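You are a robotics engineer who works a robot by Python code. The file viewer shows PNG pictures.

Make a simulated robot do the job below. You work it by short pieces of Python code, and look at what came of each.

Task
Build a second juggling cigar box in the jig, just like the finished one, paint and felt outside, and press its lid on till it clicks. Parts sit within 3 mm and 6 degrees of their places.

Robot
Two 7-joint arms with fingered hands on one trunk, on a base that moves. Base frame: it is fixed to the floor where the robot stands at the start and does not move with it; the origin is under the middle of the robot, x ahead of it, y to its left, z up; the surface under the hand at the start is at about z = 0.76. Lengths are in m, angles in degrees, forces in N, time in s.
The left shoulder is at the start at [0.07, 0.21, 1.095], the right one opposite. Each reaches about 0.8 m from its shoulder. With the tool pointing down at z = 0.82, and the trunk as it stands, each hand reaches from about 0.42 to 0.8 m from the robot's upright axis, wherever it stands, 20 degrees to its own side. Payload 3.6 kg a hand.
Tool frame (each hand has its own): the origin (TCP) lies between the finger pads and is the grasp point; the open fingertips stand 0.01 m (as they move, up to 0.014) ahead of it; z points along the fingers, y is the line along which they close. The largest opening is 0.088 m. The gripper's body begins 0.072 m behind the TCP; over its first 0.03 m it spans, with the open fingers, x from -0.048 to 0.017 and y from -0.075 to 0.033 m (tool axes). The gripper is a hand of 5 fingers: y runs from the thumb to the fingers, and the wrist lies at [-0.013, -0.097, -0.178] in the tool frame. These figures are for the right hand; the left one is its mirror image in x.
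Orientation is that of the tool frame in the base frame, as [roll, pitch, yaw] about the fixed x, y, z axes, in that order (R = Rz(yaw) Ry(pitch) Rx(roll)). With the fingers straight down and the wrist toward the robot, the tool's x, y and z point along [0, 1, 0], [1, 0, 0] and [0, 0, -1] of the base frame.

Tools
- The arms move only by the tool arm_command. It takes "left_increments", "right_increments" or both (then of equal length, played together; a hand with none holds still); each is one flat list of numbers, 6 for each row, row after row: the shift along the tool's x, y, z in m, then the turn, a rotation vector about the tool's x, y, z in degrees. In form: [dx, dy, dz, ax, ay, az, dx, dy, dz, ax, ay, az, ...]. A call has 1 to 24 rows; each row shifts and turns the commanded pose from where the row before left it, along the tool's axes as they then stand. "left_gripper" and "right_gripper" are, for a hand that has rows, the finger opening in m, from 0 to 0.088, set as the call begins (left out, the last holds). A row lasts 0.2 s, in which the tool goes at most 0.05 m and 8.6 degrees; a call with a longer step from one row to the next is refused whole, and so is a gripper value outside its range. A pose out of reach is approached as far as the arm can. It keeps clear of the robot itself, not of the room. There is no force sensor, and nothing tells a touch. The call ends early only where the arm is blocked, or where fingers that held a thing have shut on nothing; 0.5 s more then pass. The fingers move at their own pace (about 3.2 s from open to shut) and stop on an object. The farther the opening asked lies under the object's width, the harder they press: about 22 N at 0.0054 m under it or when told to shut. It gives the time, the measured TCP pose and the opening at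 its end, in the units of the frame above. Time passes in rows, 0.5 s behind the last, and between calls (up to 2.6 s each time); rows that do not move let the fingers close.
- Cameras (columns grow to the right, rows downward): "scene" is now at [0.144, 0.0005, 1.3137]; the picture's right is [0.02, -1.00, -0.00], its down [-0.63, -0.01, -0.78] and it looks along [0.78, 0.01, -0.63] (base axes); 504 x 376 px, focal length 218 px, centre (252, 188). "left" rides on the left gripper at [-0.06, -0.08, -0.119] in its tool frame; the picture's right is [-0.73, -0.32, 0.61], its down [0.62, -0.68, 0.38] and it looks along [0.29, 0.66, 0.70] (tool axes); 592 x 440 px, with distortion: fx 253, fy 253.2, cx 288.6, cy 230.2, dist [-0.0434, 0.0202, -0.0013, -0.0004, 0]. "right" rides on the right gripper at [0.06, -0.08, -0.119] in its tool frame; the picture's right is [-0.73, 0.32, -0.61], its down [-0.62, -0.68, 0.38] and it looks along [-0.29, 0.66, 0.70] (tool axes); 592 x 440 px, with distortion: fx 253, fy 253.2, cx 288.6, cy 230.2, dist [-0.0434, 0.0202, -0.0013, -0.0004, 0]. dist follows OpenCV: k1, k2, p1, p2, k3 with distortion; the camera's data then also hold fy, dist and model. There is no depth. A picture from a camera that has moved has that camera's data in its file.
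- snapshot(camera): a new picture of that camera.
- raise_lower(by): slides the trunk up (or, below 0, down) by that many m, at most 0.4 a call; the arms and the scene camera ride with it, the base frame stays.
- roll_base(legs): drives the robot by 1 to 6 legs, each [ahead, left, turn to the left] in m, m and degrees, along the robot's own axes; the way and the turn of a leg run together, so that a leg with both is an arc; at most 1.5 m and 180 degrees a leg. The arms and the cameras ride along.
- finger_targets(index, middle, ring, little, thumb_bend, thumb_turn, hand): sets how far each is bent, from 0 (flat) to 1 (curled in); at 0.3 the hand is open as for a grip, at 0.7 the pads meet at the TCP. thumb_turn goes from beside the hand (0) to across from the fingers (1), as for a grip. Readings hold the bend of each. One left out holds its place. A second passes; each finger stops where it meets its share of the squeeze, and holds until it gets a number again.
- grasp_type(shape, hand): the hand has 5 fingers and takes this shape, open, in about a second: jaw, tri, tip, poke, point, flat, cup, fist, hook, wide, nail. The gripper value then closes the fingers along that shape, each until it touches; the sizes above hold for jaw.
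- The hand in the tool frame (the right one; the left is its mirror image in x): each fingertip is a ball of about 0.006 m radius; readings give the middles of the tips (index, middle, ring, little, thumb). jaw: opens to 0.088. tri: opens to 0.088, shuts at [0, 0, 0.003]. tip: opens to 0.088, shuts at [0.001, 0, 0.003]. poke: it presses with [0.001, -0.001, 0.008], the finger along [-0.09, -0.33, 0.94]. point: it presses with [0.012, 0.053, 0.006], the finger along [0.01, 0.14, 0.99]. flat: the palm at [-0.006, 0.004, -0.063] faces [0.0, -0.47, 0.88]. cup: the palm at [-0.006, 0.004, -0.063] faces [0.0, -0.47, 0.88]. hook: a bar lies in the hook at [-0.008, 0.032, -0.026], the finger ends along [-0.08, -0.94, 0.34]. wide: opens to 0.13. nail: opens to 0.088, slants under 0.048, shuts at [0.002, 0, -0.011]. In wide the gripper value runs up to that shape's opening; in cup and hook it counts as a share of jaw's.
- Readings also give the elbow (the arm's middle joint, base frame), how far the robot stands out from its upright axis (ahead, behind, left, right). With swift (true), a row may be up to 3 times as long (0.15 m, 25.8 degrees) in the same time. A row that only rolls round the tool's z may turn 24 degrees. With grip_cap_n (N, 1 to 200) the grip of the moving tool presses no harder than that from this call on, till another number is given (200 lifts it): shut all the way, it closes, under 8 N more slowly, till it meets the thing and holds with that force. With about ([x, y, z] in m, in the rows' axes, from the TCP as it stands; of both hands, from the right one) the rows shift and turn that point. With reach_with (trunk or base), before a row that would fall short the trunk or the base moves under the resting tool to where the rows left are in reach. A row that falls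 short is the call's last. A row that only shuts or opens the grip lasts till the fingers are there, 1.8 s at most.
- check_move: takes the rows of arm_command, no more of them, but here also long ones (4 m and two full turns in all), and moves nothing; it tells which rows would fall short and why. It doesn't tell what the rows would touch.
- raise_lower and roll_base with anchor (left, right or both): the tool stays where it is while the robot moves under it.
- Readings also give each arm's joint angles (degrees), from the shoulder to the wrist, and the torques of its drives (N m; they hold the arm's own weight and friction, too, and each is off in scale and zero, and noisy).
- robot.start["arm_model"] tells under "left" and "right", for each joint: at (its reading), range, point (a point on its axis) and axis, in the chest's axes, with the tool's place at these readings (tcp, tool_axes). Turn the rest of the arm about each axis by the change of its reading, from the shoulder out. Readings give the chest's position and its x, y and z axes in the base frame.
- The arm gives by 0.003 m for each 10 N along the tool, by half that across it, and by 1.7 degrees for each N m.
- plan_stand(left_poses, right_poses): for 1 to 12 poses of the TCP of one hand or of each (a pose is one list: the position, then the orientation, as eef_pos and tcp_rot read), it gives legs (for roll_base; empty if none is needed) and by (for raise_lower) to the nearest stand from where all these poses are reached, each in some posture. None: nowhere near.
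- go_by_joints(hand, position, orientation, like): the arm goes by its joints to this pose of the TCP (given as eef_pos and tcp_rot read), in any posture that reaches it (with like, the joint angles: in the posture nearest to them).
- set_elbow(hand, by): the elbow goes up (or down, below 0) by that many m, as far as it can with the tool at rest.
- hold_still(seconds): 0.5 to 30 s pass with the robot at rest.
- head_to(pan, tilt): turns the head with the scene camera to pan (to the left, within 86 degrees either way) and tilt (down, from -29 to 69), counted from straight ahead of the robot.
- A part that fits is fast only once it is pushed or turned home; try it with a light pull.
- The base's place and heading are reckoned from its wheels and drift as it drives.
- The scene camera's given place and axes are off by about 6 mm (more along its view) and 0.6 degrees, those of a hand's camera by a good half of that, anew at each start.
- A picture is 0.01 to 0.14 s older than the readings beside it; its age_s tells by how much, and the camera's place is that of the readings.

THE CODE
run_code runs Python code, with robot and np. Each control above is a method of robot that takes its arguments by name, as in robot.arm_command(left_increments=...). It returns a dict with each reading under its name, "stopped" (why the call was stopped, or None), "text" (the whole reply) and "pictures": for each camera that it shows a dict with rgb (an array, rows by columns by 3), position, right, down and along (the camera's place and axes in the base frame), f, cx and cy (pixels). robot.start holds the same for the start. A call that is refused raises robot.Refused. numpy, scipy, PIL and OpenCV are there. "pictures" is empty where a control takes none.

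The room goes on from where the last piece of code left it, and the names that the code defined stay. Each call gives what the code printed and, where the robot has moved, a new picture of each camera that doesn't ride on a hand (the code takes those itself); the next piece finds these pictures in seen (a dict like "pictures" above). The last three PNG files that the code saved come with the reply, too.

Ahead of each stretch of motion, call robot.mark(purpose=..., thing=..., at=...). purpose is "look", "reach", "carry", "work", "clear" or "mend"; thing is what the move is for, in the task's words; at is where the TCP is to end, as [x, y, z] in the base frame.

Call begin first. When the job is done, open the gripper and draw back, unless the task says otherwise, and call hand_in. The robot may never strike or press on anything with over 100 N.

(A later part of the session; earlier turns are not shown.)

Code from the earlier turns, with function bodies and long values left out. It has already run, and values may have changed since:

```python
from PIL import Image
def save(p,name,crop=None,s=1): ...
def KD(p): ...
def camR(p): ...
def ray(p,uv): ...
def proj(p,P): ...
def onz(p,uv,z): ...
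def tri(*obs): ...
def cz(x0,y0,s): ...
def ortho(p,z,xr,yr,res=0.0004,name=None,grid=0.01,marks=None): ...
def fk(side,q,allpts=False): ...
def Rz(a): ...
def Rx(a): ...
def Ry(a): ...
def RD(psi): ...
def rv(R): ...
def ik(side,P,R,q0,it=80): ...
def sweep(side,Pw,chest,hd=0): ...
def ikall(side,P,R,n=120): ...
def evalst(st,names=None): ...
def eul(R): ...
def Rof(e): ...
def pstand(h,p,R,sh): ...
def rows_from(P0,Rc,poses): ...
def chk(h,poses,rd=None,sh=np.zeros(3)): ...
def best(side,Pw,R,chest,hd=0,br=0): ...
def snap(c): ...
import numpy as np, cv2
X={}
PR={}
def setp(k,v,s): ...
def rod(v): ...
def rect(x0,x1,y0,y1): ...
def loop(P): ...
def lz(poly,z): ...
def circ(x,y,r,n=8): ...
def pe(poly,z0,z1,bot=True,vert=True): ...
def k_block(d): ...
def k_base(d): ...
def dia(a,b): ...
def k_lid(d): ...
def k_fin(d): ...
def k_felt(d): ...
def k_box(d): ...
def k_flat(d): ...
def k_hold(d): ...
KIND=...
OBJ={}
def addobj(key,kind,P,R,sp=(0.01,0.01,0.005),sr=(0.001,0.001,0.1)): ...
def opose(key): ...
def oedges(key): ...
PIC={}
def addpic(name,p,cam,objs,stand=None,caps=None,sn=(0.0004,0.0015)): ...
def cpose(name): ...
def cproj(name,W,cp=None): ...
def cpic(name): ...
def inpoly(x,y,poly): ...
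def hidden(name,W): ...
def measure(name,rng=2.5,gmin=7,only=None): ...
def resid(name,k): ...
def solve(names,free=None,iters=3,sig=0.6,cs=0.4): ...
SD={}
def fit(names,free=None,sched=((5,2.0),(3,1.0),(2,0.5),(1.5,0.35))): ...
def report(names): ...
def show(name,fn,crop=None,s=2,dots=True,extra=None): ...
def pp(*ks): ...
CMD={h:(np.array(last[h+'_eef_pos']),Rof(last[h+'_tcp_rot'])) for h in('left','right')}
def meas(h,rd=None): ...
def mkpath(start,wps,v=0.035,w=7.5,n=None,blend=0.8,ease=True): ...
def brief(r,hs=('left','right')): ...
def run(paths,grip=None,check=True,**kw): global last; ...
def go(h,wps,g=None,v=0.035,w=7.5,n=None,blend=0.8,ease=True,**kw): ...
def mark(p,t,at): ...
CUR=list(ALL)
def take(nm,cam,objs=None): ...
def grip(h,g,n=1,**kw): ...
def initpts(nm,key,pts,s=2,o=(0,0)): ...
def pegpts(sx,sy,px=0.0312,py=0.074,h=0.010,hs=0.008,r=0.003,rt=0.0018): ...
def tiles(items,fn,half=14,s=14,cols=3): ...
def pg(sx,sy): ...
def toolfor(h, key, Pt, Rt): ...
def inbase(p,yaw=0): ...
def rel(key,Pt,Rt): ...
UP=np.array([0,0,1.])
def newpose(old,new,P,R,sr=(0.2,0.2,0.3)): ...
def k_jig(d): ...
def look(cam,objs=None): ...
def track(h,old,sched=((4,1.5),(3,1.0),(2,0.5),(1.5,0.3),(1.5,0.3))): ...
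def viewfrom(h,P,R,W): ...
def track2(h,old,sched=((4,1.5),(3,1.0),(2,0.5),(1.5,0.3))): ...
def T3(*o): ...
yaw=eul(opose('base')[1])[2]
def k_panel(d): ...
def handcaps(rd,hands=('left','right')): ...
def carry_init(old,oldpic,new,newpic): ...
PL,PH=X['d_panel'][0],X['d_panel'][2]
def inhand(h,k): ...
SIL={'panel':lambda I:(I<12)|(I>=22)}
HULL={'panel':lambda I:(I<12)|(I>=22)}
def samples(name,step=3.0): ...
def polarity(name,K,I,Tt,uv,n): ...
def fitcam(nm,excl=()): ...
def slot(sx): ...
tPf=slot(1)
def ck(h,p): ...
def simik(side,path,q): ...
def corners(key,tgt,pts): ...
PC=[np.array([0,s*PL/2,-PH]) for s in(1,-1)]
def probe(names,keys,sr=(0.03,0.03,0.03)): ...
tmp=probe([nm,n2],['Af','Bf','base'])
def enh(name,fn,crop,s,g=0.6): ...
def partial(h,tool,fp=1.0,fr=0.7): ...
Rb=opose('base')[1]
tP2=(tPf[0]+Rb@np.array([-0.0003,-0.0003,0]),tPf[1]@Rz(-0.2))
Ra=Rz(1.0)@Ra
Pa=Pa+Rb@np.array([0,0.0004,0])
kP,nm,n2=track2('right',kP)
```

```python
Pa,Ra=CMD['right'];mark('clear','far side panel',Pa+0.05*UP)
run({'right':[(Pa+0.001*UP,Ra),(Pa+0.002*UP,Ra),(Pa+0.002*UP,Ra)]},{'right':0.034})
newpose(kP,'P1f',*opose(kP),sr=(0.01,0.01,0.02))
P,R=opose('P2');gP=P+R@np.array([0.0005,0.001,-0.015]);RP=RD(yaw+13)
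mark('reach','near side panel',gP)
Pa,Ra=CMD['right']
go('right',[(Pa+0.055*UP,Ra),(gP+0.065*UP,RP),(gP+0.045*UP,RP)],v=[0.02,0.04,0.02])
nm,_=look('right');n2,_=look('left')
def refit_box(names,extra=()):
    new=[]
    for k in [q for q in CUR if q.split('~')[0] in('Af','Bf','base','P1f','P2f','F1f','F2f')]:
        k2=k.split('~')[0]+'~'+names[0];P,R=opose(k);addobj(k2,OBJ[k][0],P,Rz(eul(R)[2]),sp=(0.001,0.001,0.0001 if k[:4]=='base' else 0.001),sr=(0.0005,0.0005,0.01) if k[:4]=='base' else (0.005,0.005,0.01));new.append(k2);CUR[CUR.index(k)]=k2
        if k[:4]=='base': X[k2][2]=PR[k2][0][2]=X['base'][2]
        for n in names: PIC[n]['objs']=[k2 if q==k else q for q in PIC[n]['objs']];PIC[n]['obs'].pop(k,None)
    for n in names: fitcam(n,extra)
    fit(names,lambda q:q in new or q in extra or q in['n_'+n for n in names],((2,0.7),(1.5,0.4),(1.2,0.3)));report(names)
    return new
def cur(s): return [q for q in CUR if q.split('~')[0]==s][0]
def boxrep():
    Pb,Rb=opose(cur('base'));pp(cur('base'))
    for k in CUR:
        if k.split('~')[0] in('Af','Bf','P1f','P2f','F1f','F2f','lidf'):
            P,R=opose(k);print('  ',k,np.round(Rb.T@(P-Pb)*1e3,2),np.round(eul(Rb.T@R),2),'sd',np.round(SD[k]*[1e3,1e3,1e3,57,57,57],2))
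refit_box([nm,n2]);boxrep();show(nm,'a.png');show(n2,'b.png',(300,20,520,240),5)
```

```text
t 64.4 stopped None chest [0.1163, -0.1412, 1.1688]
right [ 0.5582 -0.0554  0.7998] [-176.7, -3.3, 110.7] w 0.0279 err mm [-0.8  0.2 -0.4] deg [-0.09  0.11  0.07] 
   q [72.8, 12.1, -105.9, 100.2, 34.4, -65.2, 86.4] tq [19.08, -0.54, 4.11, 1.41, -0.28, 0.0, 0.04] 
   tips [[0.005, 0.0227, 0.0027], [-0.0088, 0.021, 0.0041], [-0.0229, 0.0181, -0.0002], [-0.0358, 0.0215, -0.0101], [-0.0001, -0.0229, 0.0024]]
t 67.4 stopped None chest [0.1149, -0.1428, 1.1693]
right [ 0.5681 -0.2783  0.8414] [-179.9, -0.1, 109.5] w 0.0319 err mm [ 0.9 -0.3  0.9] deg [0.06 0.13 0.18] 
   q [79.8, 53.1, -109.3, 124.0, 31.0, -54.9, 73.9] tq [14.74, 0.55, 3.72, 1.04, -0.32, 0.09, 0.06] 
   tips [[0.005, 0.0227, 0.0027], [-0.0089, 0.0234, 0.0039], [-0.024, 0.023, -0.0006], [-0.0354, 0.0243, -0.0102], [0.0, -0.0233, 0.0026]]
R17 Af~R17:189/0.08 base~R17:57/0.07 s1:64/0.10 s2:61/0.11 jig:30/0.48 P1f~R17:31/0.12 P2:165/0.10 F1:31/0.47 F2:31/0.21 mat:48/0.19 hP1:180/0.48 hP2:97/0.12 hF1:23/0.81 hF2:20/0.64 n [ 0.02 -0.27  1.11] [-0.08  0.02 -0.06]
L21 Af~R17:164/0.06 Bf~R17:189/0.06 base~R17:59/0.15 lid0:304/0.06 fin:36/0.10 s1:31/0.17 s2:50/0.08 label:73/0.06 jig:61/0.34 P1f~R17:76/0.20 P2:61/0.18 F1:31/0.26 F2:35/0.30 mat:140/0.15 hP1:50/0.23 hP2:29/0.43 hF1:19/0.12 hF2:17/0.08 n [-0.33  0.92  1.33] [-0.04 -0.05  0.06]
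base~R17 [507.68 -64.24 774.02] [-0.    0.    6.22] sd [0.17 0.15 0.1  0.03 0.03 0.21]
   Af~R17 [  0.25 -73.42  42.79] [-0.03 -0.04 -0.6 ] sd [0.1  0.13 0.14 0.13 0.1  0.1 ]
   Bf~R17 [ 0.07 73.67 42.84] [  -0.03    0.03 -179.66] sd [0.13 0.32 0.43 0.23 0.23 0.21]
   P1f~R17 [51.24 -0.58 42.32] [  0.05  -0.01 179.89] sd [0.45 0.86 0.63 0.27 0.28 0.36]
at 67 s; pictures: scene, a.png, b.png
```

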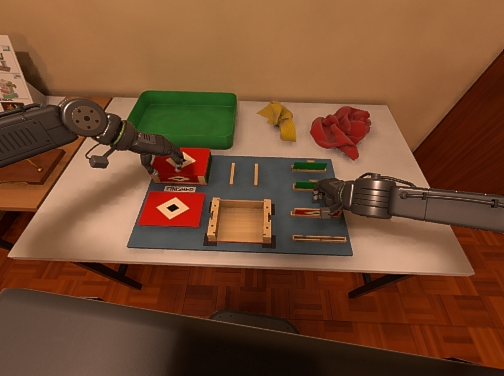

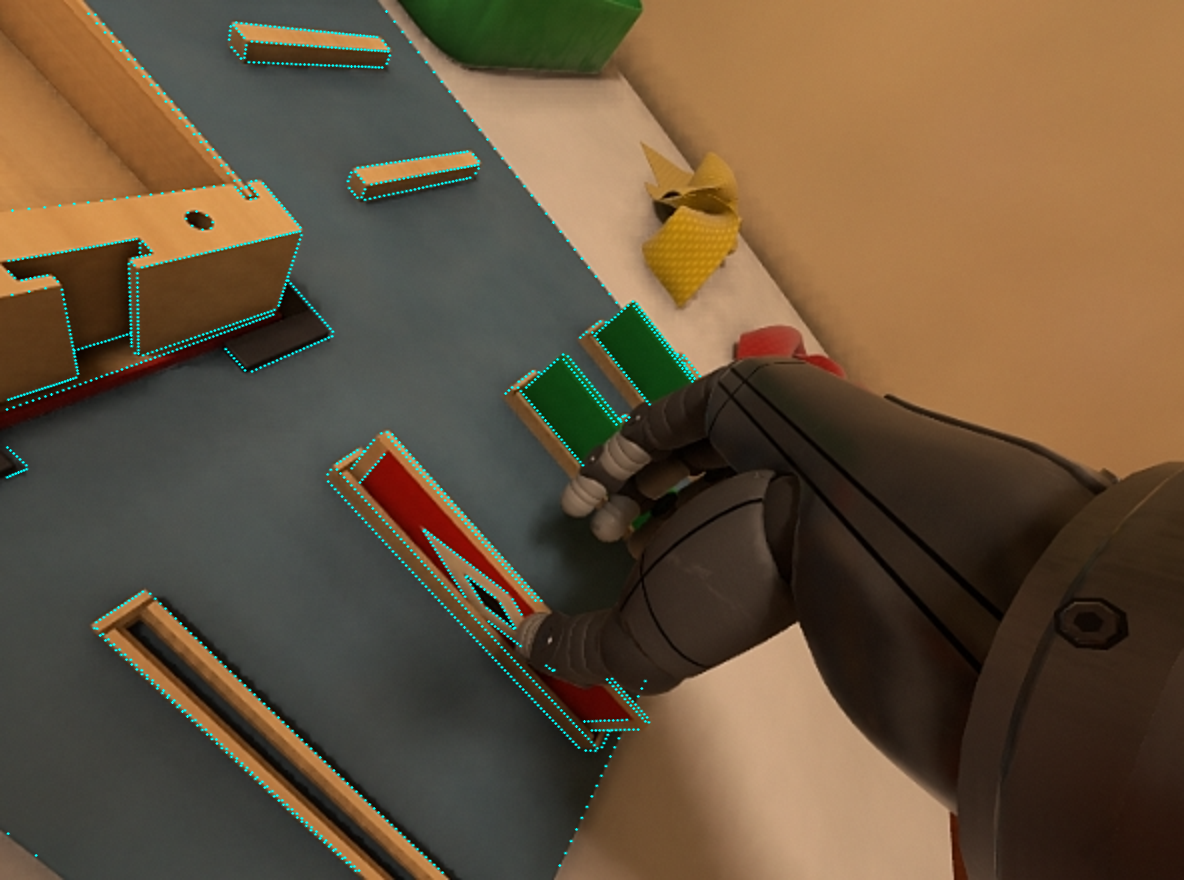

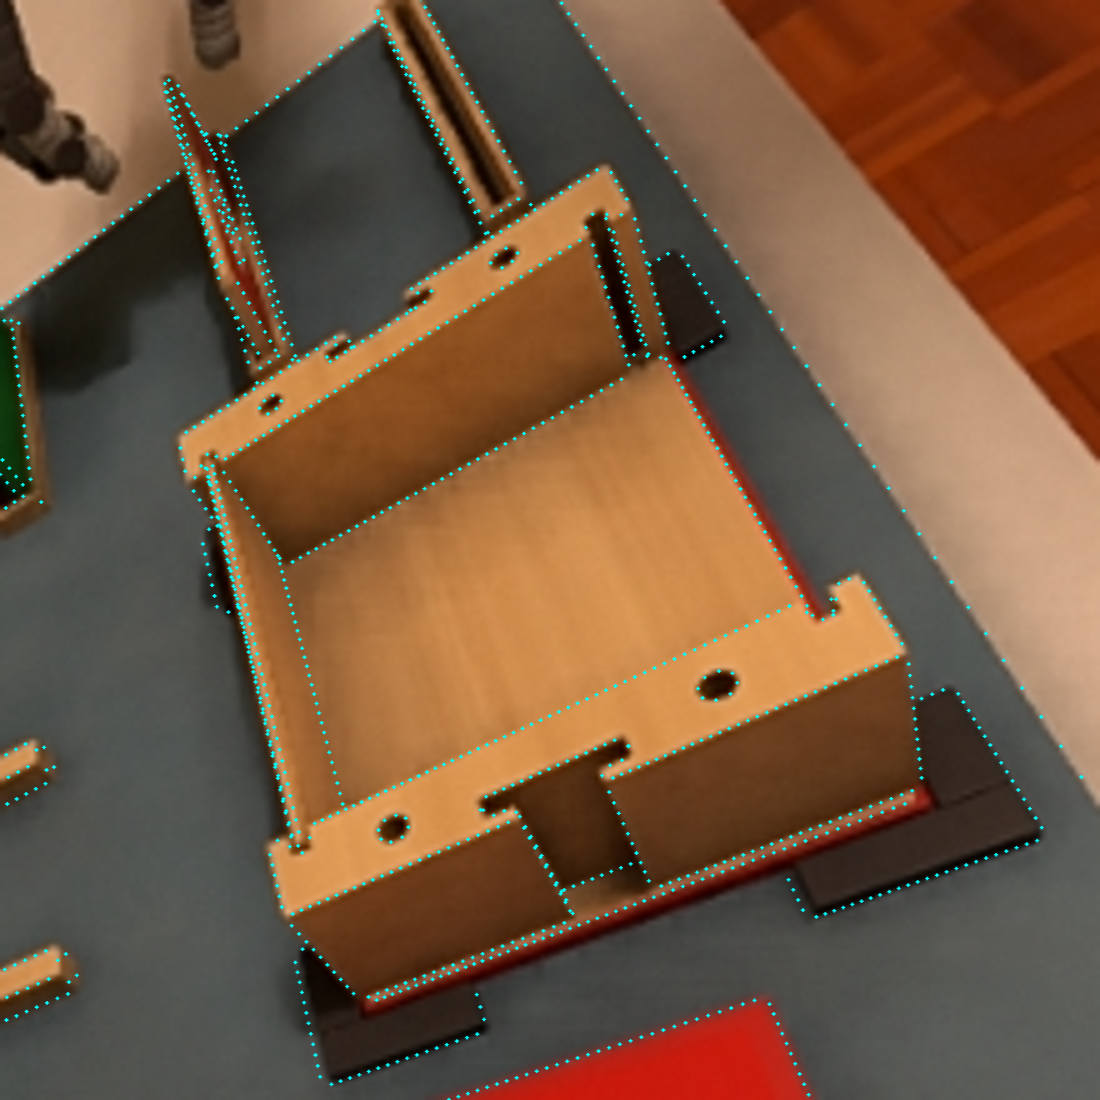

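```python
off=0.5*(meas('right')[0]-CMD['right'][0])
go('right',[(gP-off,RP)],g=0.024,v=0.015)
grip('right',0.0,grip_cap_n=10)
newpose('P2','P2_0',*opose('P2'));addobj('P2_0','panel',*opose('P2'),sp=(0.002,)*3,sr=(0.02,0.05,0.02))
nm,_=look('right');fitcam(nm,['P2_0']);fit([nm],lambda k:k=='P2_0',((3,1),(2,0.5),(1.5,0.3)));report([nm]);pp('P2_0');inhand('right','P2_0')
def slot(sx):
    Pa,Ra=opose(cur('Af'));Pb,Rb=opose(cur('Bf'));gx=X['d_block'][3]
    a=Pa+Ra@np.array([sx*gx,0.007,0]);b=Pb+Rb@np.array([-sx*gx,0.007,0]);d=b-a;print('groove span',np.linalg.norm(d)*1e3+6)
    return (a+b)/2+(PH-X['d_block'][2])*UP,Rz(np.degrees(np.arctan2(-d[0],d[1]))+(180 if sx>0 else 0))
tPn=slot(-1)
mark('carry','near side panel',tPn[0]-0.015*UP)
Pa,Ra=CMD['right']
go('right',[(Pa+0.018*UP,Ra),(Pa+0.07*UP,Ra)],v=[0.008,0.02])
kP,nm=track('right','P2_0',((6,2),(4,1.5),(3,1),(2,0.7),(1.5,0.4)));pp(kP);inhand('right',kP);show(nm,'a.png',(170,150,420,420),4)
```

```text
t 68.7 stopped None chest [0.115, -0.1428, 1.1698]
right [ 0.5663 -0.2782  0.7953] [-179.9, -0.1, 109.5] w 0.0262 err mm [-0.4 -0.3  0.3] deg [0.06 0.13 0.18] 
   q [73.8, 50.9, -110.8, 118.8, 23.4, -51.5, 77.3] tq [14.79, 2.01, 3.59, 1.63, -0.31, 0.06, 0.06] 
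   tips [[0.0056, 0.0186, 0.0021], [-0.0087, 0.0177, 0.0026], [-0.0227, 0.0177, -0.0005], [-0.0363, 0.0212, -0.0096], [0.0002, -0.0187, 0.0023]]
t 70.6 stopped None chest [0.1152, -0.1427, 1.1698]
right [ 0.5665 -0.2781  0.7953] [-179.9, -0.1, 109.5] w 0.0 err mm [-0.2 -0.2  0.3] deg [0.06 0.13 0.18] 
   q [73.7, 50.9, -110.8, 118.9, 23.3, -51.5, 77.3] tq [15.19, 1.81, 3.21, 1.63, -0.12, 0.12, 0.01] 
   tips [[0.004, 0.0059, 0.0035], [-0.01, 0.003, 0.0039], [-0.0227, -0.0003, 0.0008], [-0.0356, 0.0009, -0.0111], [-0.0005, -0.0073, 0.0022]]
R18 Af~R17:222/0.14 base~R17:16/0.07 s2:71/0.16 jig:30/0.34 P1f~R17:7/0.12 F1:34/0.70 F2:56/0.50 mat:43/0.18 hP1:165/0.35 hP2:128/0.19 hF1:25/1.34 hF2:19/1.11 P2_0:169/0.08 n [ 0.37 -0.37 -0.18] [-0.06 -0.01  0.03]
P2_0 [ 564.47 -279.21  810.83] [-0.37 -3.45  6.16] sd [0.29 0.26 0.39 0.37 0.33 0.3 ]
tips in part [[5.8, 6.3, -19.4], [6.2, -8.0, -19.9], [6.1, -21.2, -16.9], [11.0, -33.5, -5.4], [-5.9, -1.2, -17.4]] hand in part [ 1.3  3.4 13.4]
groove span 138.26152384507952
t 72.6 stopped None chest [0.115, -0.1428, 1.1696]
right [ 0.5677 -0.2789  0.8649] [-179.9, -0.1, 109.5] w 0.0 err mm [ 1.  -1.  -0.1] deg [0.06 0.13 0.18] 
   q [83.5, 54.3, -109.1, 126.5, 34.9, -56.4, 72.7] tq [15.78, 0.42, 3.81, 1.33, -0.23, 0.08, 0.06] 
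   tips [[0.0042, 0.0066, 0.0041], [-0.0085, 0.002, 0.0026], [-0.023, 0.0003, -0.0003], [-0.0356, 0.0009, -0.0111], [0.0011, -0.0068, 0.0015]]
R19 Af~R17:223/0.08 base~R17:54/0.08 s1:69/0.08 s2:55/0.14 jig:36/0.69 P1f~R17:41/0.10 F1:43/0.51 F2:43/0.21 mat:61/0.10 hP1:184/0.43 hP2:177/0.09 hF1:3/0.38 hF2:20/0.63 P2_r19:247/0.27 n [ 0.3  -0.33 -0.43] [-0.02 -0.01  0.09]
P2_r19 [ 567.05 -277.28  880.58] [-2.64  2.79  3.4 ] sd [0.17 0.25 0.26 0.33 0.21 0.25]
tips in part [[6.7, 5.1, -19.3], [5.7, -8.4, -18.5], [8.0, -23.0, -16.1], [11.5, -35.4, -5.7], [-5.4, -1.7, -17.6]] hand in part [ 1.9 -3.3 16. ]
at 73 s; pictures: scene, a.png
```

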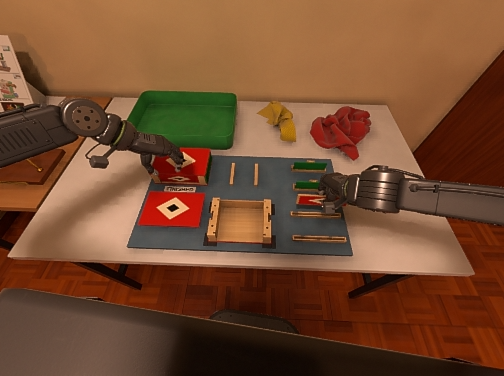

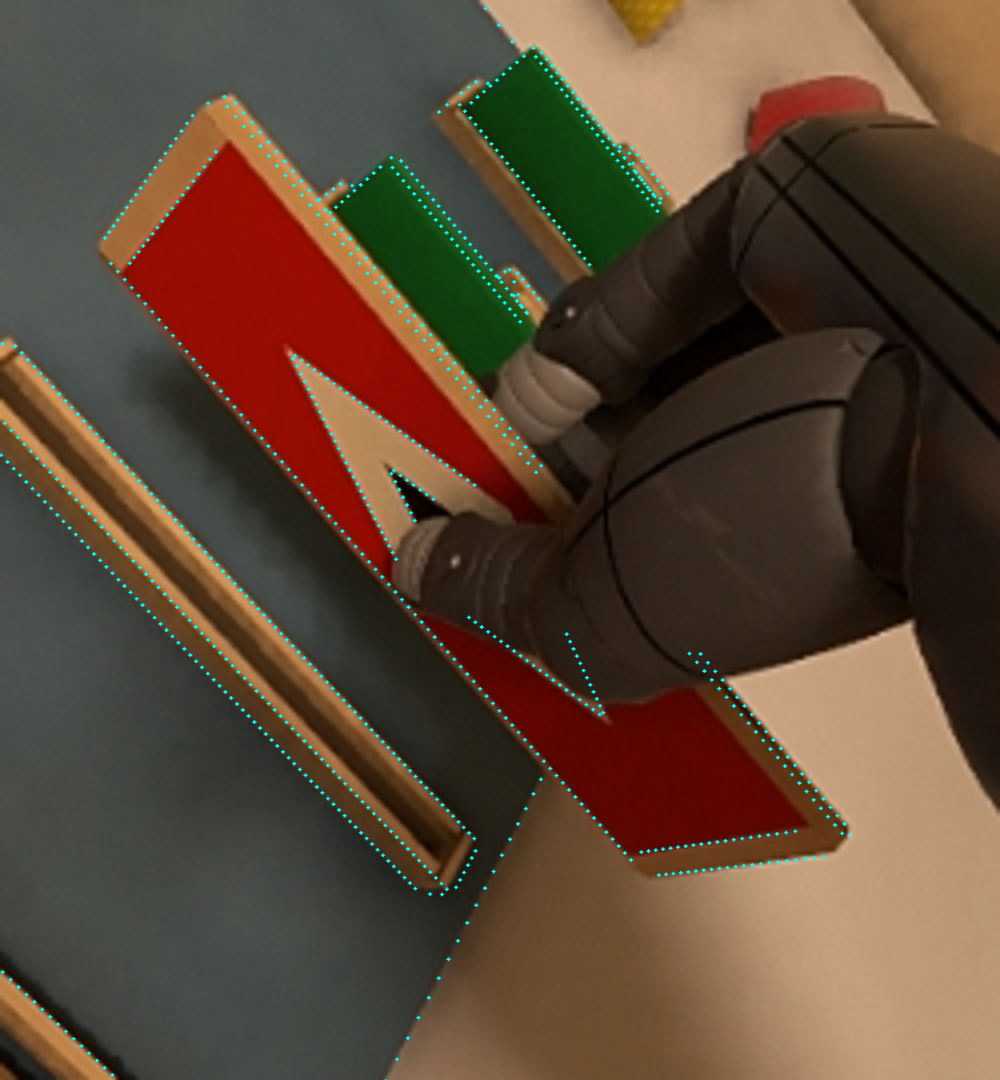

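```python
_kp=k_panel
def k_panel2(d):
    E,Pr=_kp(d[:11]);L,t,H=d[:3];pl=d[7];pm=d[11];x=-t/2-0.0002
    return E+[((x,-pl/2,z),(x,pl/2,z)) for z in(-pm,-H+pm)],Pr
KIND['panel']=(k_panel2,'d_panel');setp('d_panel',list(X['d_panel'])+[0.0037],[0.0001]*3+[0.0003]*5+[0.0001]*3+[0.001])
for rng,cs in((3,1),(2,0.5),(1.5,0.3),(1.2,0.3)):
    for n in('R17','R18',nm):
        measure(n,rng)
        for k in('P2','P2_0',kP):
            o=PIC[n]['obs'].get(k)
            if o is not None and rng>1.3:
                q=~(((o['I']>=4)&(o['I']<8))|((o['I']>=26)&(o['I']<30))|(o['I']==31));PIC[n]['obs'][k]={a:b[q] for a,b in o.items()}
    solve(['R17','R18',nm],lambda k:k in('P2_0',kP,'d_panel'),2,cs=cs)
report(['R17','R18',nm]);pp(kP);print(X['d_panel']*1e3);inhand('right',kP);show(nm,'a.png',(170,150,420,420),4)
Ph,Rh=toolfor('right',kP,tPn[0]+0.049*UP,tPn[1])
p=mkpath(CMD['right'],[(Ph+0.016*UP,Rh),(Ph,Rh)],v=[0.035,0.012]);print(ck('right',p+[(Ph-0.025*UP,Rh),(Ph-0.05*UP,Rh)]))
```

```text
R17 Af~R17:189/0.08 base~R17:57/0.07 s1:64/0.10 s2:61/0.11 jig:30/0.47 P1f~R17:31/0.12 P2:166/0.08 F1:28/0.36 F2:31/0.21 mat:48/0.19 hP1:178/0.48 hP2:97/0.12 hF1:23/0.81 hF2:20/0.64 n [ 0.02 -0.27  1.11] [-0.08  0.02 -0.06]
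R18 Af~R17:223/0.14 base~R17:16/0.07 s2:71/0.16 jig:29/0.29 P1f~R17:7/0.14 F1:27/0.59 F2:36/0.24 mat:43/0.18 hP1:165/0.35 hP2:126/0.19 hF1:7/0.47 hF2:19/1.11 P2_0:169/0.06 n [ 0.37 -0.37 -0.18] [-0.06 -0.01  0.03]
R19 Af~R17:222/0.08 base~R17:54/0.08 s1:68/0.08 s2:55/0.14 jig:34/0.64 P1f~R17:41/0.08 F1:41/0.49 F2:34/0.18 mat:61/0.10 hP1:184/0.43 hP2:176/0.09 hF1:3/0.38 hF2:20/0.63 P2_r19:239/0.07 n [ 0.3  -0.33 -0.43] [-0.02 -0.01  0.09]
P2_r19 [ 567.69 -277.4   880.35] [-2.32  4.75  3.35] sd [0.19 0.21 0.26 0.27 0.24 0.23]
[138.1368   3.9683  42.6894  13.6057  37.2128   5.4062  14.6042 126.9301   1.5995   1.2341   3.1369   3.7   ]
tips in part [[6.7, 5.1, -18.9], [5.7, -8.4, -18.0], [7.8, -22.9, -15.5], [11.0, -35.3, -4.9], [-5.5, -1.6, -17.5]] hand in part [ 1.  -5.1 16. ]
every row is in reach
at 73 s; pictures: scene, a.png
```

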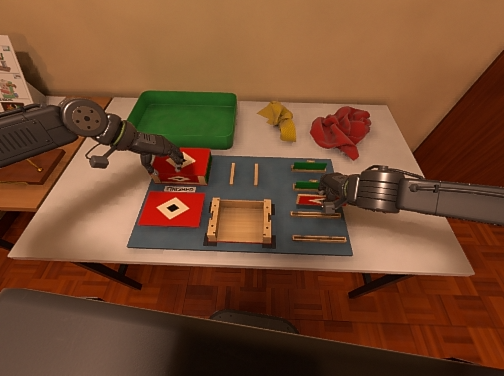

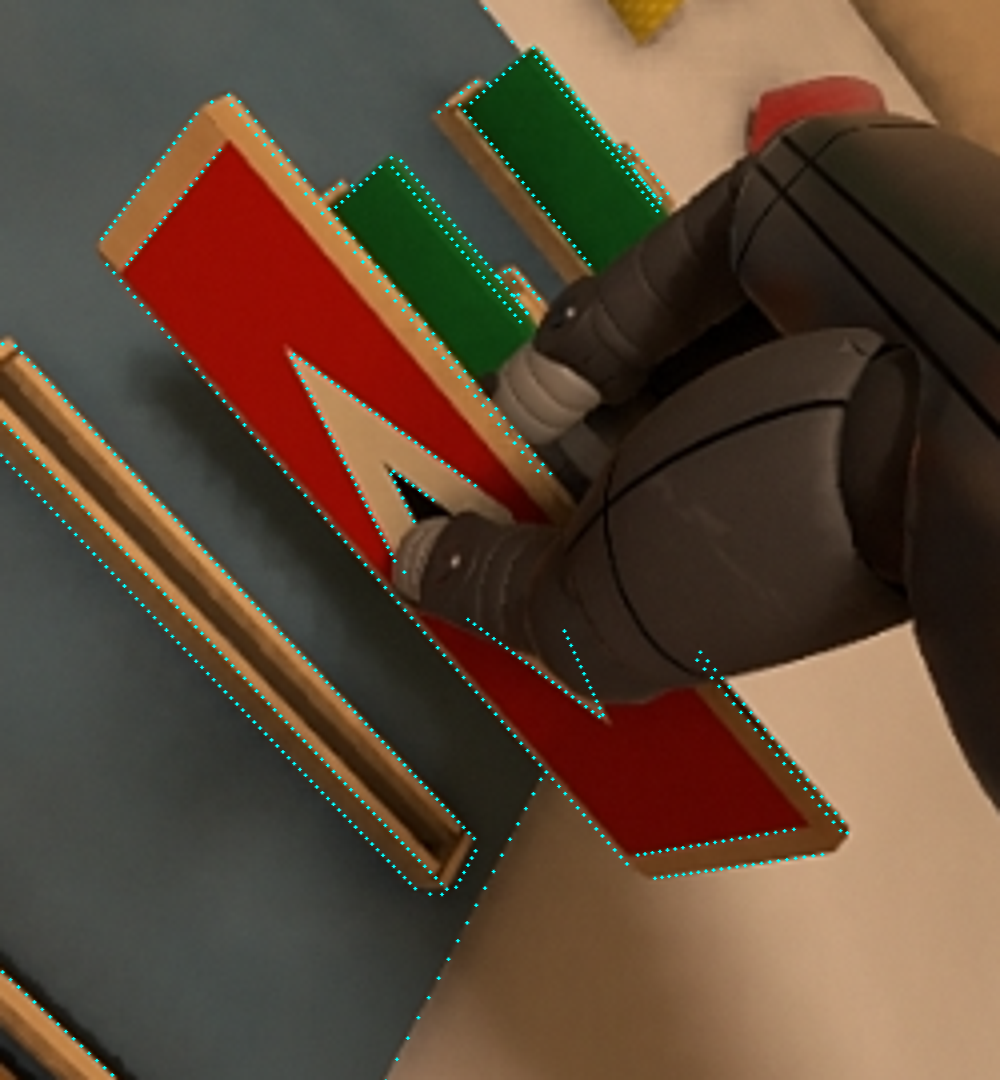

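```python
SIL['panel']=lambda I:((I>=4)&(I<12))|((I>=22)&(I<30));HULL['panel']=lambda I:(I<12)|((I>=22)&(I<30))
fit(['R17','R18',nm],lambda k:k in('P2_0',kP,'d_panel'),((1.5,0.4),(1.0,0.3)));print(X['d_panel']*1e3);pp(kP)
Ph,Rh=toolfor('right',kP,tPn[0]+0.049*UP,tPn[1])
mark('carry','near side panel',Ph-0.049*UP)
go('right',[(Ph+0.016*UP,Rh),(Ph,Rh)],v=[0.035,0.012])
kP,nm,n2=track2('right',kP,((6,2),(4,1.5),(3,1),(2,0.5),(1.5,0.3)));refit_box([nm,n2],[kP]);boxrep();tPn=slot(-1);rel(kP,*tPn);corners(kP,tPn,PC);inhand('right',kP);show(nm,'a.png',(140,120,420,420),3.6);show(n2,'b.png',(300,20,520,240),5)
```

```text
[138.1355   3.9683  42.6868  13.6258  37.2436   5.4223  14.6136 126.9317   1.5965   1.2328   3.1366   2.8238]
P2_r19 [ 567.6  -277.42  880.49] [-2.4   4.63  3.45] sd [0.2  0.21 0.25 0.24 0.29 0.24]
t 75.4 stopped None chest [0.1154, -0.1407, 1.1698]
right [ 0.4573 -0.0688  0.8516] [174.9, -0.9, 112.3] w 0.0 err mm [-0.6  0.4  1.6] deg [-0.14 -0.05  0.17] 
   q [88.1, 5.5, -121.0, 126.5, 27.1, -81.0, 116.4] tq [15.36, 0.46, 3.17, 0.55, -0.41, -0.17, 0.01] 
   tips [[0.0061, 0.0067, 0.0037], [-0.009, 0.0031, 0.0028], [-0.0247, 0.0016, -0.0003], [-0.0356, 0.0009, -0.0111], [0.0011, -0.0068, 0.0015]]
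R20 Af~R17:61/0.10 Bf~R17:148/0.09 base~R17:54/0.06 lid0:397/0.16 fin:66/0.04 s1:23/0.05 label:29/0.06 jig:46/0.39 P1f~R17:34/0.21 mat:72/0.31 hP1:12/0.04 hP2:91/0.05 P2_r20:361/0.17 n [ 0.08 -0.04  0.15] [-0.04 -0.07  0.06]
L22 Af~R17:85/0.07 Bf~R17:192/0.09 base~R17:59/0.17 lid0:304/0.07 fin:36/0.04 s1:28/0.16 s2:49/0.10 label:73/0.07 jig:58/0.42 P1f~R17:98/0.25 F1:38/0.32 F2:37/0.39 mat:102/0.12 hP2:43/0.22 hF1:19/0.06 hF2:18/0.05 P2_r20:85/0.63 n [-1.14 -0.37 -0.3 ] [ 0.04 -0.1   0.03]
R20 lid0:397/0.16 fin:66/0.05 s1:23/0.07 label:29/0.05 Af~R20:60/0.06 Bf~R20:146/0.07 base~R20:55/0.04 jig:46/0.39 P1f~R20:34/0.22 mat:72/0.31 hP1:12/0.06 hP2:91/0.04 P2_r20:323/0.14 n [ 0.06 -0.11  0.17] [-0.04 -0.07  0.06]
L22 lid0:304/0.08 fin:36/0.05 s1:28/0.13 s2:49/0.09 label:73/0.07 Af~R20:87/0.05 Bf~R20:192/0.08 base~R20:59/0.13 jig:50/0.42 P1f~R20:99/0.18 F1:31/0.16 F2:32/0.30 mat:103/0.12 hP2:42/0.22 hF1:18/0.07 hF2:18/0.05 P2_r20:71/0.46 n [-1.06 -0.32 -0.27] [ 0.04 -0.11  0.03]
base~R20 [507.65 -63.84 774.02] [ 0.   -0.    6.21] sd [0.12 0.3  0.1  0.03 0.03 0.11]
   Af~R20 [  0.34 -73.74  42.83] [ 0.01 -0.05 -0.5 ] sd [0.3  0.44 0.39 0.24 0.2  0.29]
   Bf~R20 [ 0.17 73.37 42.8 ] [  -0.     -0.02 -179.61] sd [0.1  0.09 0.13 0.2  0.11 0.09]
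   P1f~R20 [51.03 -0.96 42.4 ] [ -0.    -0.   179.95] sd [0.43 1.   0.68 0.28 0.28 0.39]
groove span 138.32440685634603
P2_r20 off target mm [-3.48  1.94 51.65] deg [-2.05 -2.49  1.97] sd [0.2  0.2  0.2  0.19 0.24 0.16]
  pt [  0.  69. -43.] off [-3.92  0.36 49.19]
  pt [ -0. -69. -43.] off [ 0.72  0.53 54.23]
tips in part [[7.6, 7.0, -19.7], [7.7, -8.6, -19.9], [9.9, -24.4, -17.9], [11.4, -35.9, -7.8], [-4.4, -1.2, -18.6]] hand in part [ 3.5 -3.2 13.8]
at 75 s; pictures: scene, a.png, b.png
```

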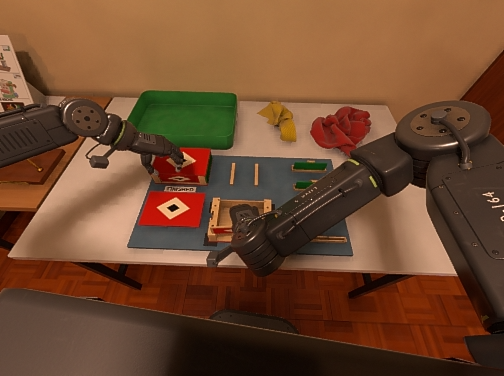

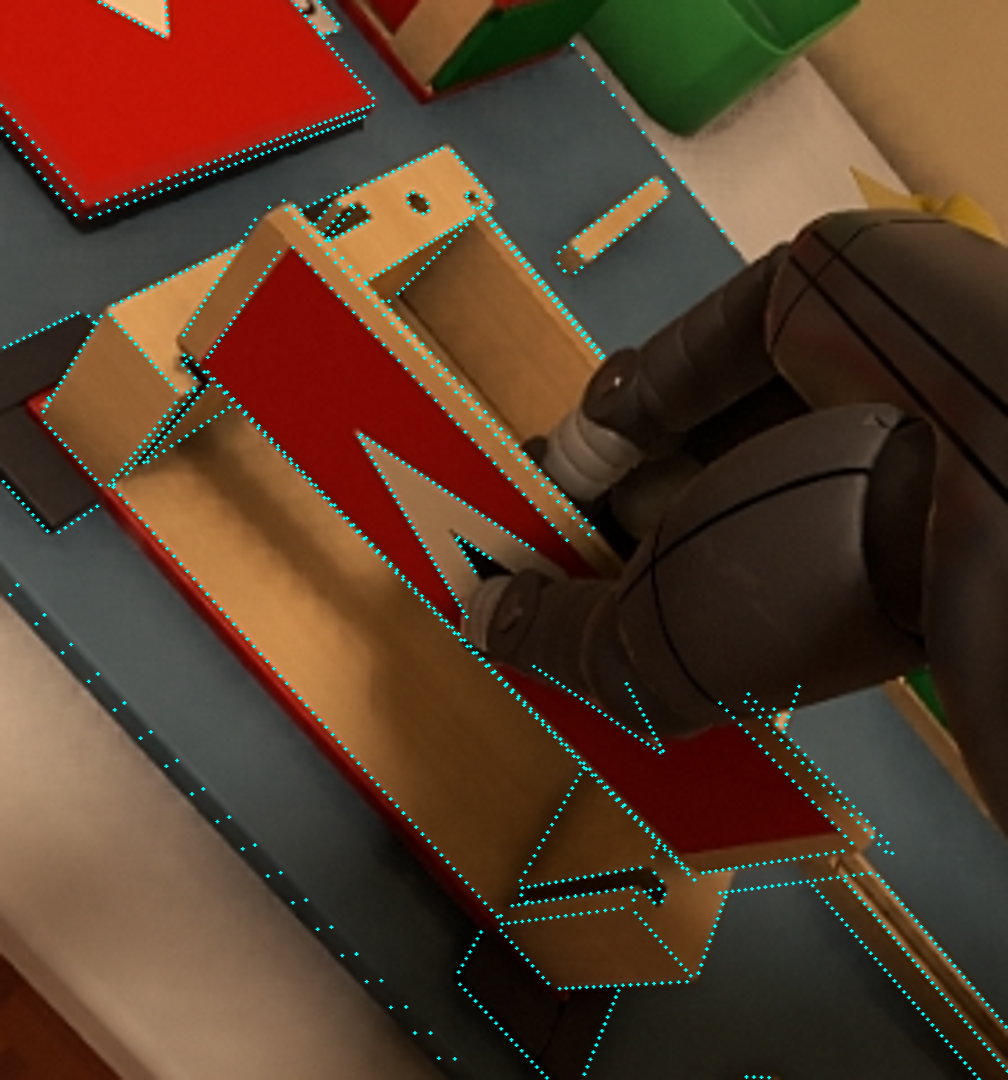

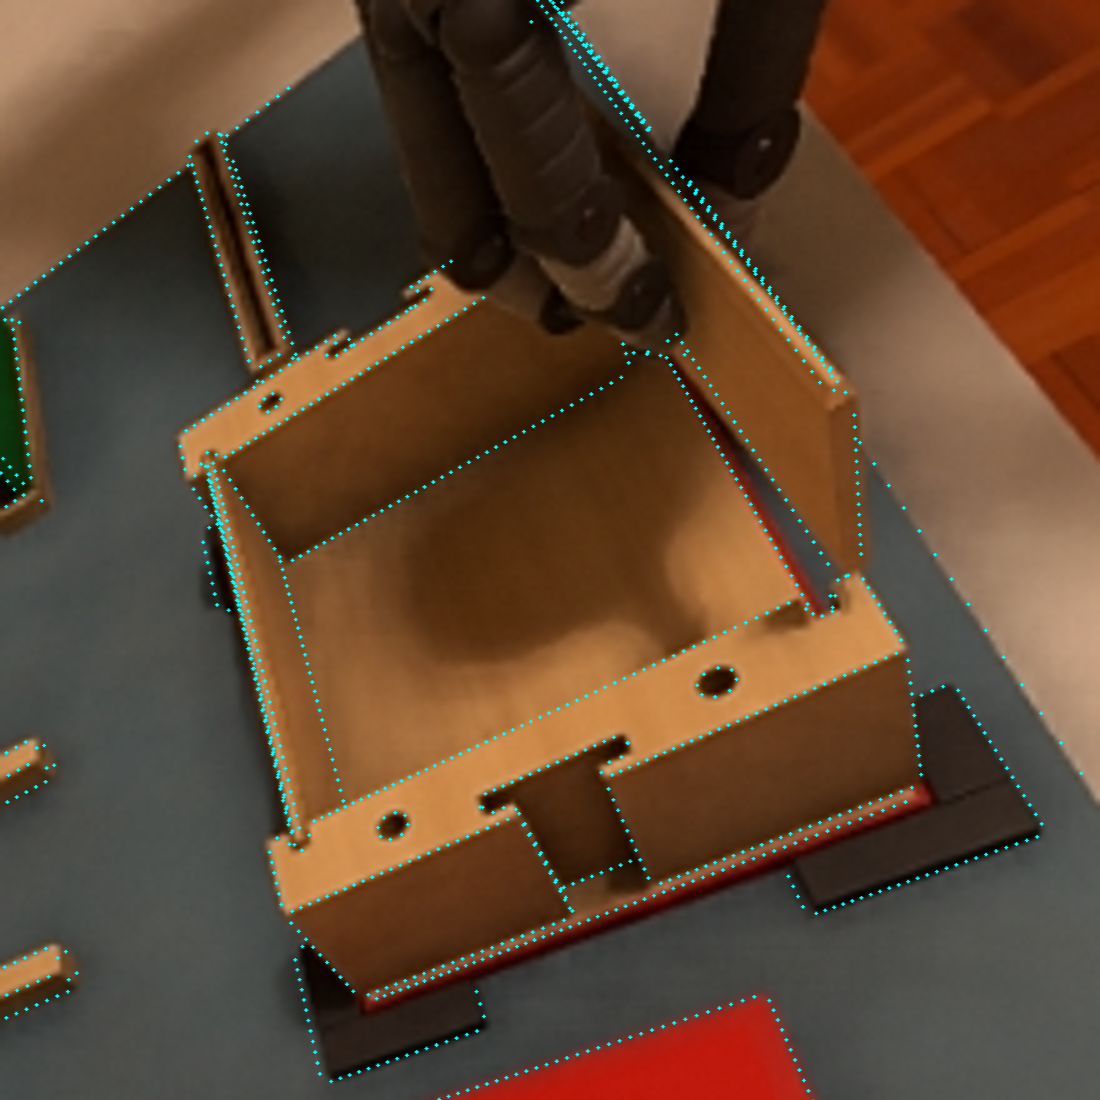

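```python
xx=-0.0022;PR[kP]=(PR[kP][0],np.array([0.005]*3+[0.2]*3))
initpts(nm,kP,[((xx,0.0635,-0.0029),(293,246)),((xx,0.0635,-PH+0.0029),(203,360)),((xx,-0.0635,-0.0029),(839,834)),((xx,-0.0635,-PH+0.0029),(680,853)),((xx,0.0372,-PH/2),(356,429)),((xx,-0.0372,-PH/2),(664,752))],3.6,(140,120))
fit([nm,n2],lambda q:q==kP,((1.5,0.5),(1.5,0.4),(1.2,0.3)));report([nm,n2]);rel(kP,*tPn);corners(kP,tPn,PC);inhand('right',kP);show(nm,'a.png',(140,120,420,420),3.6);show(n2,'b.png',(400,20,520,180),6)
```

```text
pt res [array([-0.1, -0.3]), array([-0.4,  0.2]), array([0.6, 0.7]), array([0.1, 0.2]), array([0.9, 0.6]), array([-1.3, -1.5])]
R20 lid0:396/0.16 fin:66/0.05 s1:23/0.07 label:29/0.05 Af~R20:64/0.06 Bf~R20:145/0.07 base~R20:55/0.04 jig:46/0.39 P1f~R20:34/0.22 mat:72/0.31 hP1:12/0.06 hP2:95/0.04 P2_r20:368/0.08 n [ 0.06 -0.11  0.17] [-0.04 -0.07  0.06]
L22 lid0:304/0.08 fin:36/0.05 s1:28/0.13 s2:49/0.09 label:73/0.07 Af~R20:87/0.05 Bf~R20:192/0.08 base~R20:59/0.13 jig:50/0.42 P1f~R20:99/0.18 F1:31/0.16 F2:32/0.30 mat:104/0.13 hP2:42/0.22 hF1:18/0.07 hF2:18/0.05 P2_r20:81/0.09 n [-1.06 -0.32 -0.27] [ 0.04 -0.11  0.03]
P2_r20 off target mm [-1.31  0.99 49.56] deg [ 0.29 -2.07  4.25] sd [0.09 0.09 0.09 0.12 0.17 0.09]
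  pt [  0.  69. -43.] off [-4.89  1.07 49.84]
  pt [ -0. -69. -43.] off [ 5.35  1.45 49.33]
tips in part [[5.9, 7.0, -17.8], [5.4, -8.6, -17.4], [7.0, -24.3, -14.6], [8.0, -35.5, -4.1], [-6.4, -0.7, -16.4]] hand in part [ 1.1 -3.  11.7]
at 75 s; pictures: a.png, b.png
```

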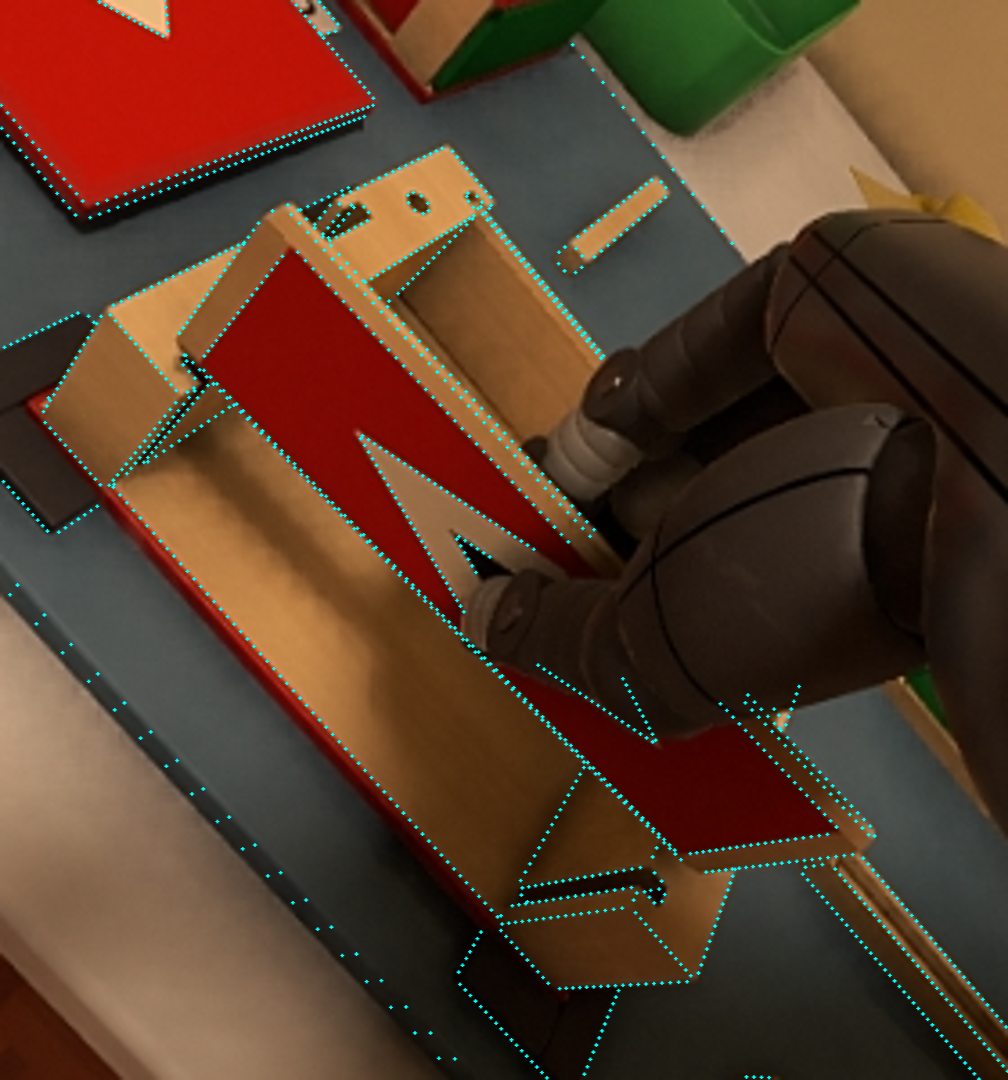

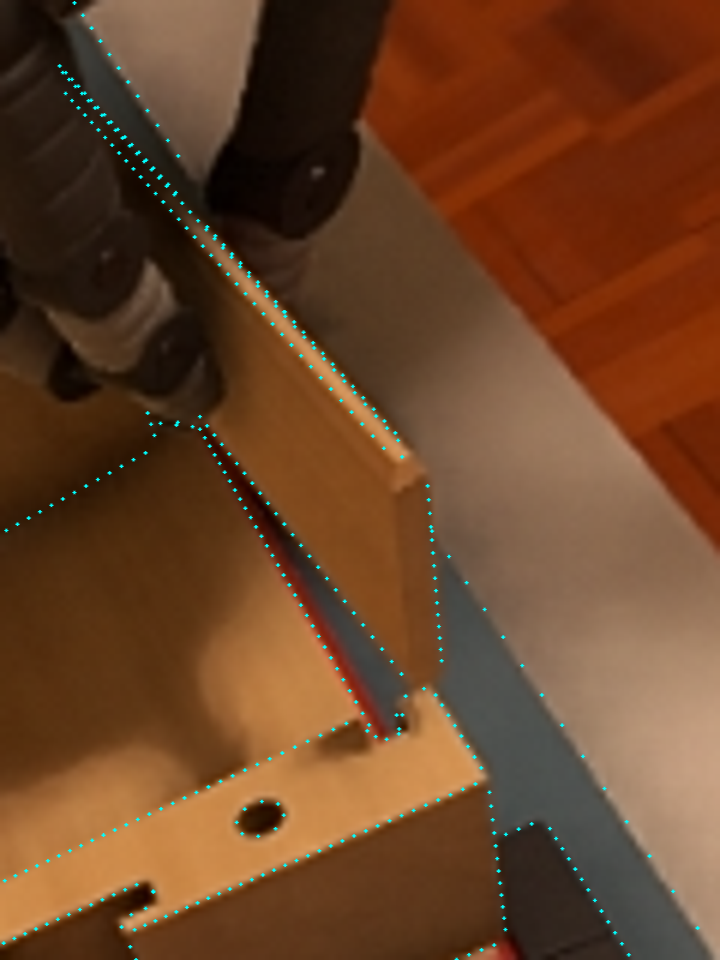

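```python
go('right',[toolfor('right',kP,tPn[0]+0.0448*UP,tPn[1])],n=3)
kP,nm,n2=track2('right',kP,((3,1),(2,0.5),(1.5,0.3)));rel(kP,*tPn);corners(kP,tPn,PC);inhand('right',kP);show(nm,'a.png',(140,120,420,420),3)
```

```text
t 76.4 stopped None chest [0.1155, -0.1406, 1.1698]
right [ 0.4586 -0.0699  0.8445] [177.2, -1.3, 107.9] w 0.0 err mm [-0.1  0.4 -0.7] deg [-0.02  0.23  0.06] 
   q [89.1, 3.9, -121.4, 124.7, 31.3, -80.9, 120.2] tq [16.82, -0.43, 3.14, 0.45, -0.29, -0.35, 0.07] 
   tips [[0.0061, 0.0067, 0.0037], [-0.009, 0.0031, 0.0028], [-0.0247, 0.0016, -0.0003], [-0.0356, 0.0009, -0.0111], [0.0011, -0.0068, 0.0015]]
R21 Af~R20:57/0.09 Bf~R20:168/0.08 base~R20:55/0.04 lid0:365/0.17 fin:72/0.03 s1:23/0.07 label:31/0.04 jig:51/0.37 P1f~R20:42/0.21 mat:65/0.34 hP1:37/0.06 hP2:93/0.12 P2_r21:360/0.10 n [-0.14 -1.07  0.34] [-0.05 -0.04  0.03]
L23 Af~R20:81/0.07 Bf~R20:192/0.07 base~R20:39/0.17 lid0:304/0.08 fin:36/0.05 s1:32/0.12 s2:49/0.07 label:73/0.07 jig:58/0.44 P1f~R20:101/0.20 F1:37/0.26 F2:36/0.25 mat:113/0.14 hP2:45/0.27 hF1:19/0.08 hF2:18/0.05 P2_r21:108/0.23 n [-1.03 -0.41 -0.34] [ 0.03 -0.12  0.02]
P2_r21 off target mm [ 0.68 -0.38 44.22] deg [ 0.12  0.2  -0.06] sd [0.11 0.11 0.15 0.14 0.19 0.09]
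  pt [  0.  69. -43.] off [ 0.6  -0.29 44.36]
  pt [ -0. -69. -43.] off [ 0.45 -0.28 44.07]
tips in part [[5.7, 7.2, -19.5], [5.2, -8.4, -19.1], [6.8, -24.1, -16.4], [7.8, -35.3, -5.9], [-6.6, -0.5, -18.1]] hand in part [ 1.1 -3.  11.6]
at 76 s; pictures: scene, a.png
```

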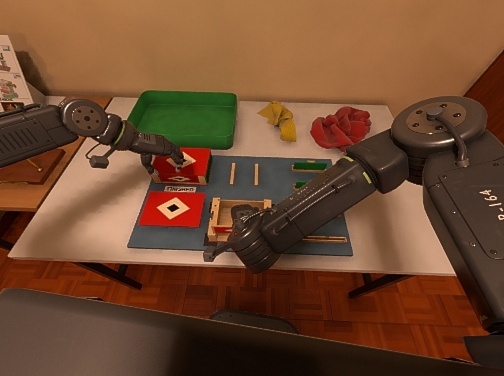

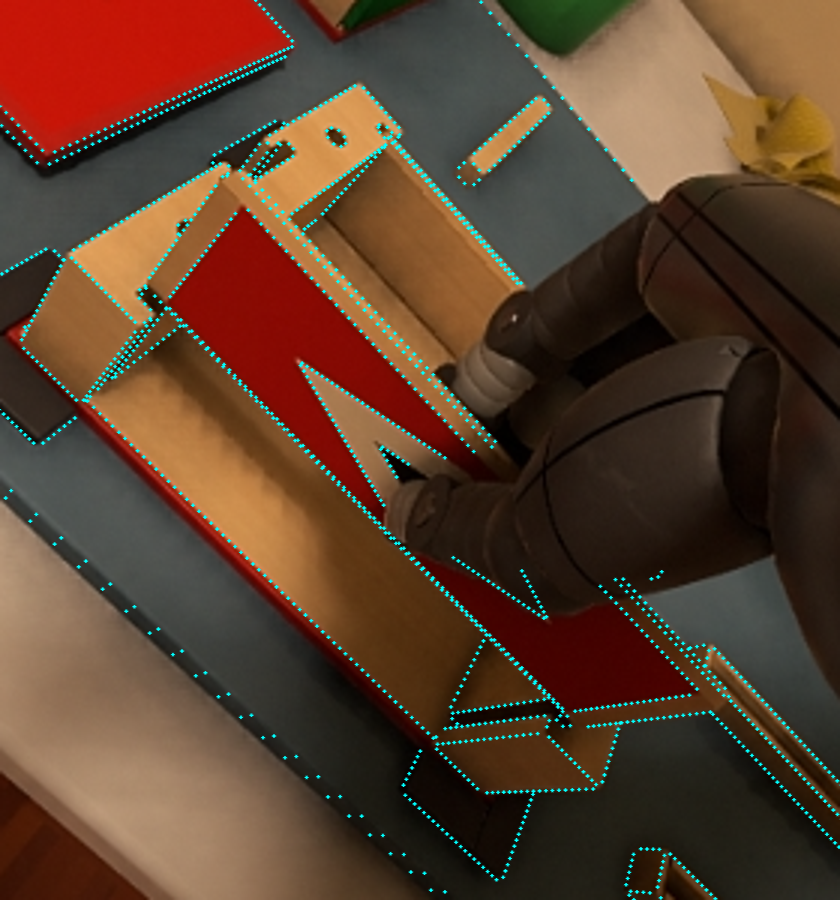

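```python
Pa,Ra=CMD['right'];Pa=Pa+Rb@np.array([-0.0001,0.0002,0])
run({'right':[(Pa-z*UP,Ra) for z in(0.001,0.0025,0.0045,0.0075,0.011)]})
kP,nm,n2=track2('right',kP,((3,1),(2,0.5),(1.5,0.3)));rel(kP,*tPn);corners(kP,tPn,PC);inhand('right',kP);show(nm,'a.png',(140,120,420,420),3)
```

```text
t 77.8 stopped None chest [0.1156, -0.1407, 1.1698]
right [ 0.4569 -0.0708  0.8364] [177.2, -1.3, 107.8] w 0.0 err mm [-1.7 -0.7  2.2] deg [-0.02  0.23 -0.04] 
   q [87.6, 3.6, -122.5, 123.8, 29.8, -80.8, 120.5] tq [15.31, -0.04, 3.07, 0.49, -0.35, -0.15, 0.02] 
   tips [[0.0048, 0.005, 0.0046], [-0.009, 0.0031, 0.0028], [-0.0233, 0.001, -0.0006], [-0.0356, 0.0009, -0.0111], [0.0, -0.0067, 0.0035]]
R22 Af~R20:44/1.08 Bf~R20:180/0.24 base~R20:57/0.09 lid0:363/0.17 fin:70/0.06 s1:23/0.13 label:32/0.04 jig:54/0.40 P1f~R20:44/0.62 mat:53/0.23 hP1:35/0.23 hP2:100/0.20 P2_r22:366/0.10 n [-0.22 -1.13  0.75] [-0.04  0.01  0.04]
L24 Af~R20:85/0.16 Bf~R20:189/0.16 base~R20:38/0.14 lid0:304/0.10 fin:37/0.14 s1:30/0.08 s2:49/0.07 label:73/0.08 jig:58/0.40 P1f~R20:100/0.58 F1:34/0.40 F2:37/0.41 mat:112/0.23 hP2:46/0.55 hF1:19/0.26 hF2:18/0.25 P2_r22:98/0.23 n [-0.97 -0.27 -0.25] [ 0.01 -0.15 -0.04]
P2_r22 off target mm [-0.62 -0.35 33.35] deg [-1.21  0.05 -0.07] sd [0.13 0.12 0.17 0.16 0.21 0.12]
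  pt [  0.  69. -43.] off [-0.57 -1.27 31.89]
  pt [ -0. -69. -43.] off [-0.74 -1.24 34.81]
tips in part [[3.8, 5.3, -17.6], [4.7, -8.7, -16.5], [5.3, -23.3, -13.9], [7.2, -35.9, -3.9], [-6.7, -1.8, -17.4]] hand in part [ 2.5 -3.1 11.5]
at 78 s; pictures: scene, a.png
```

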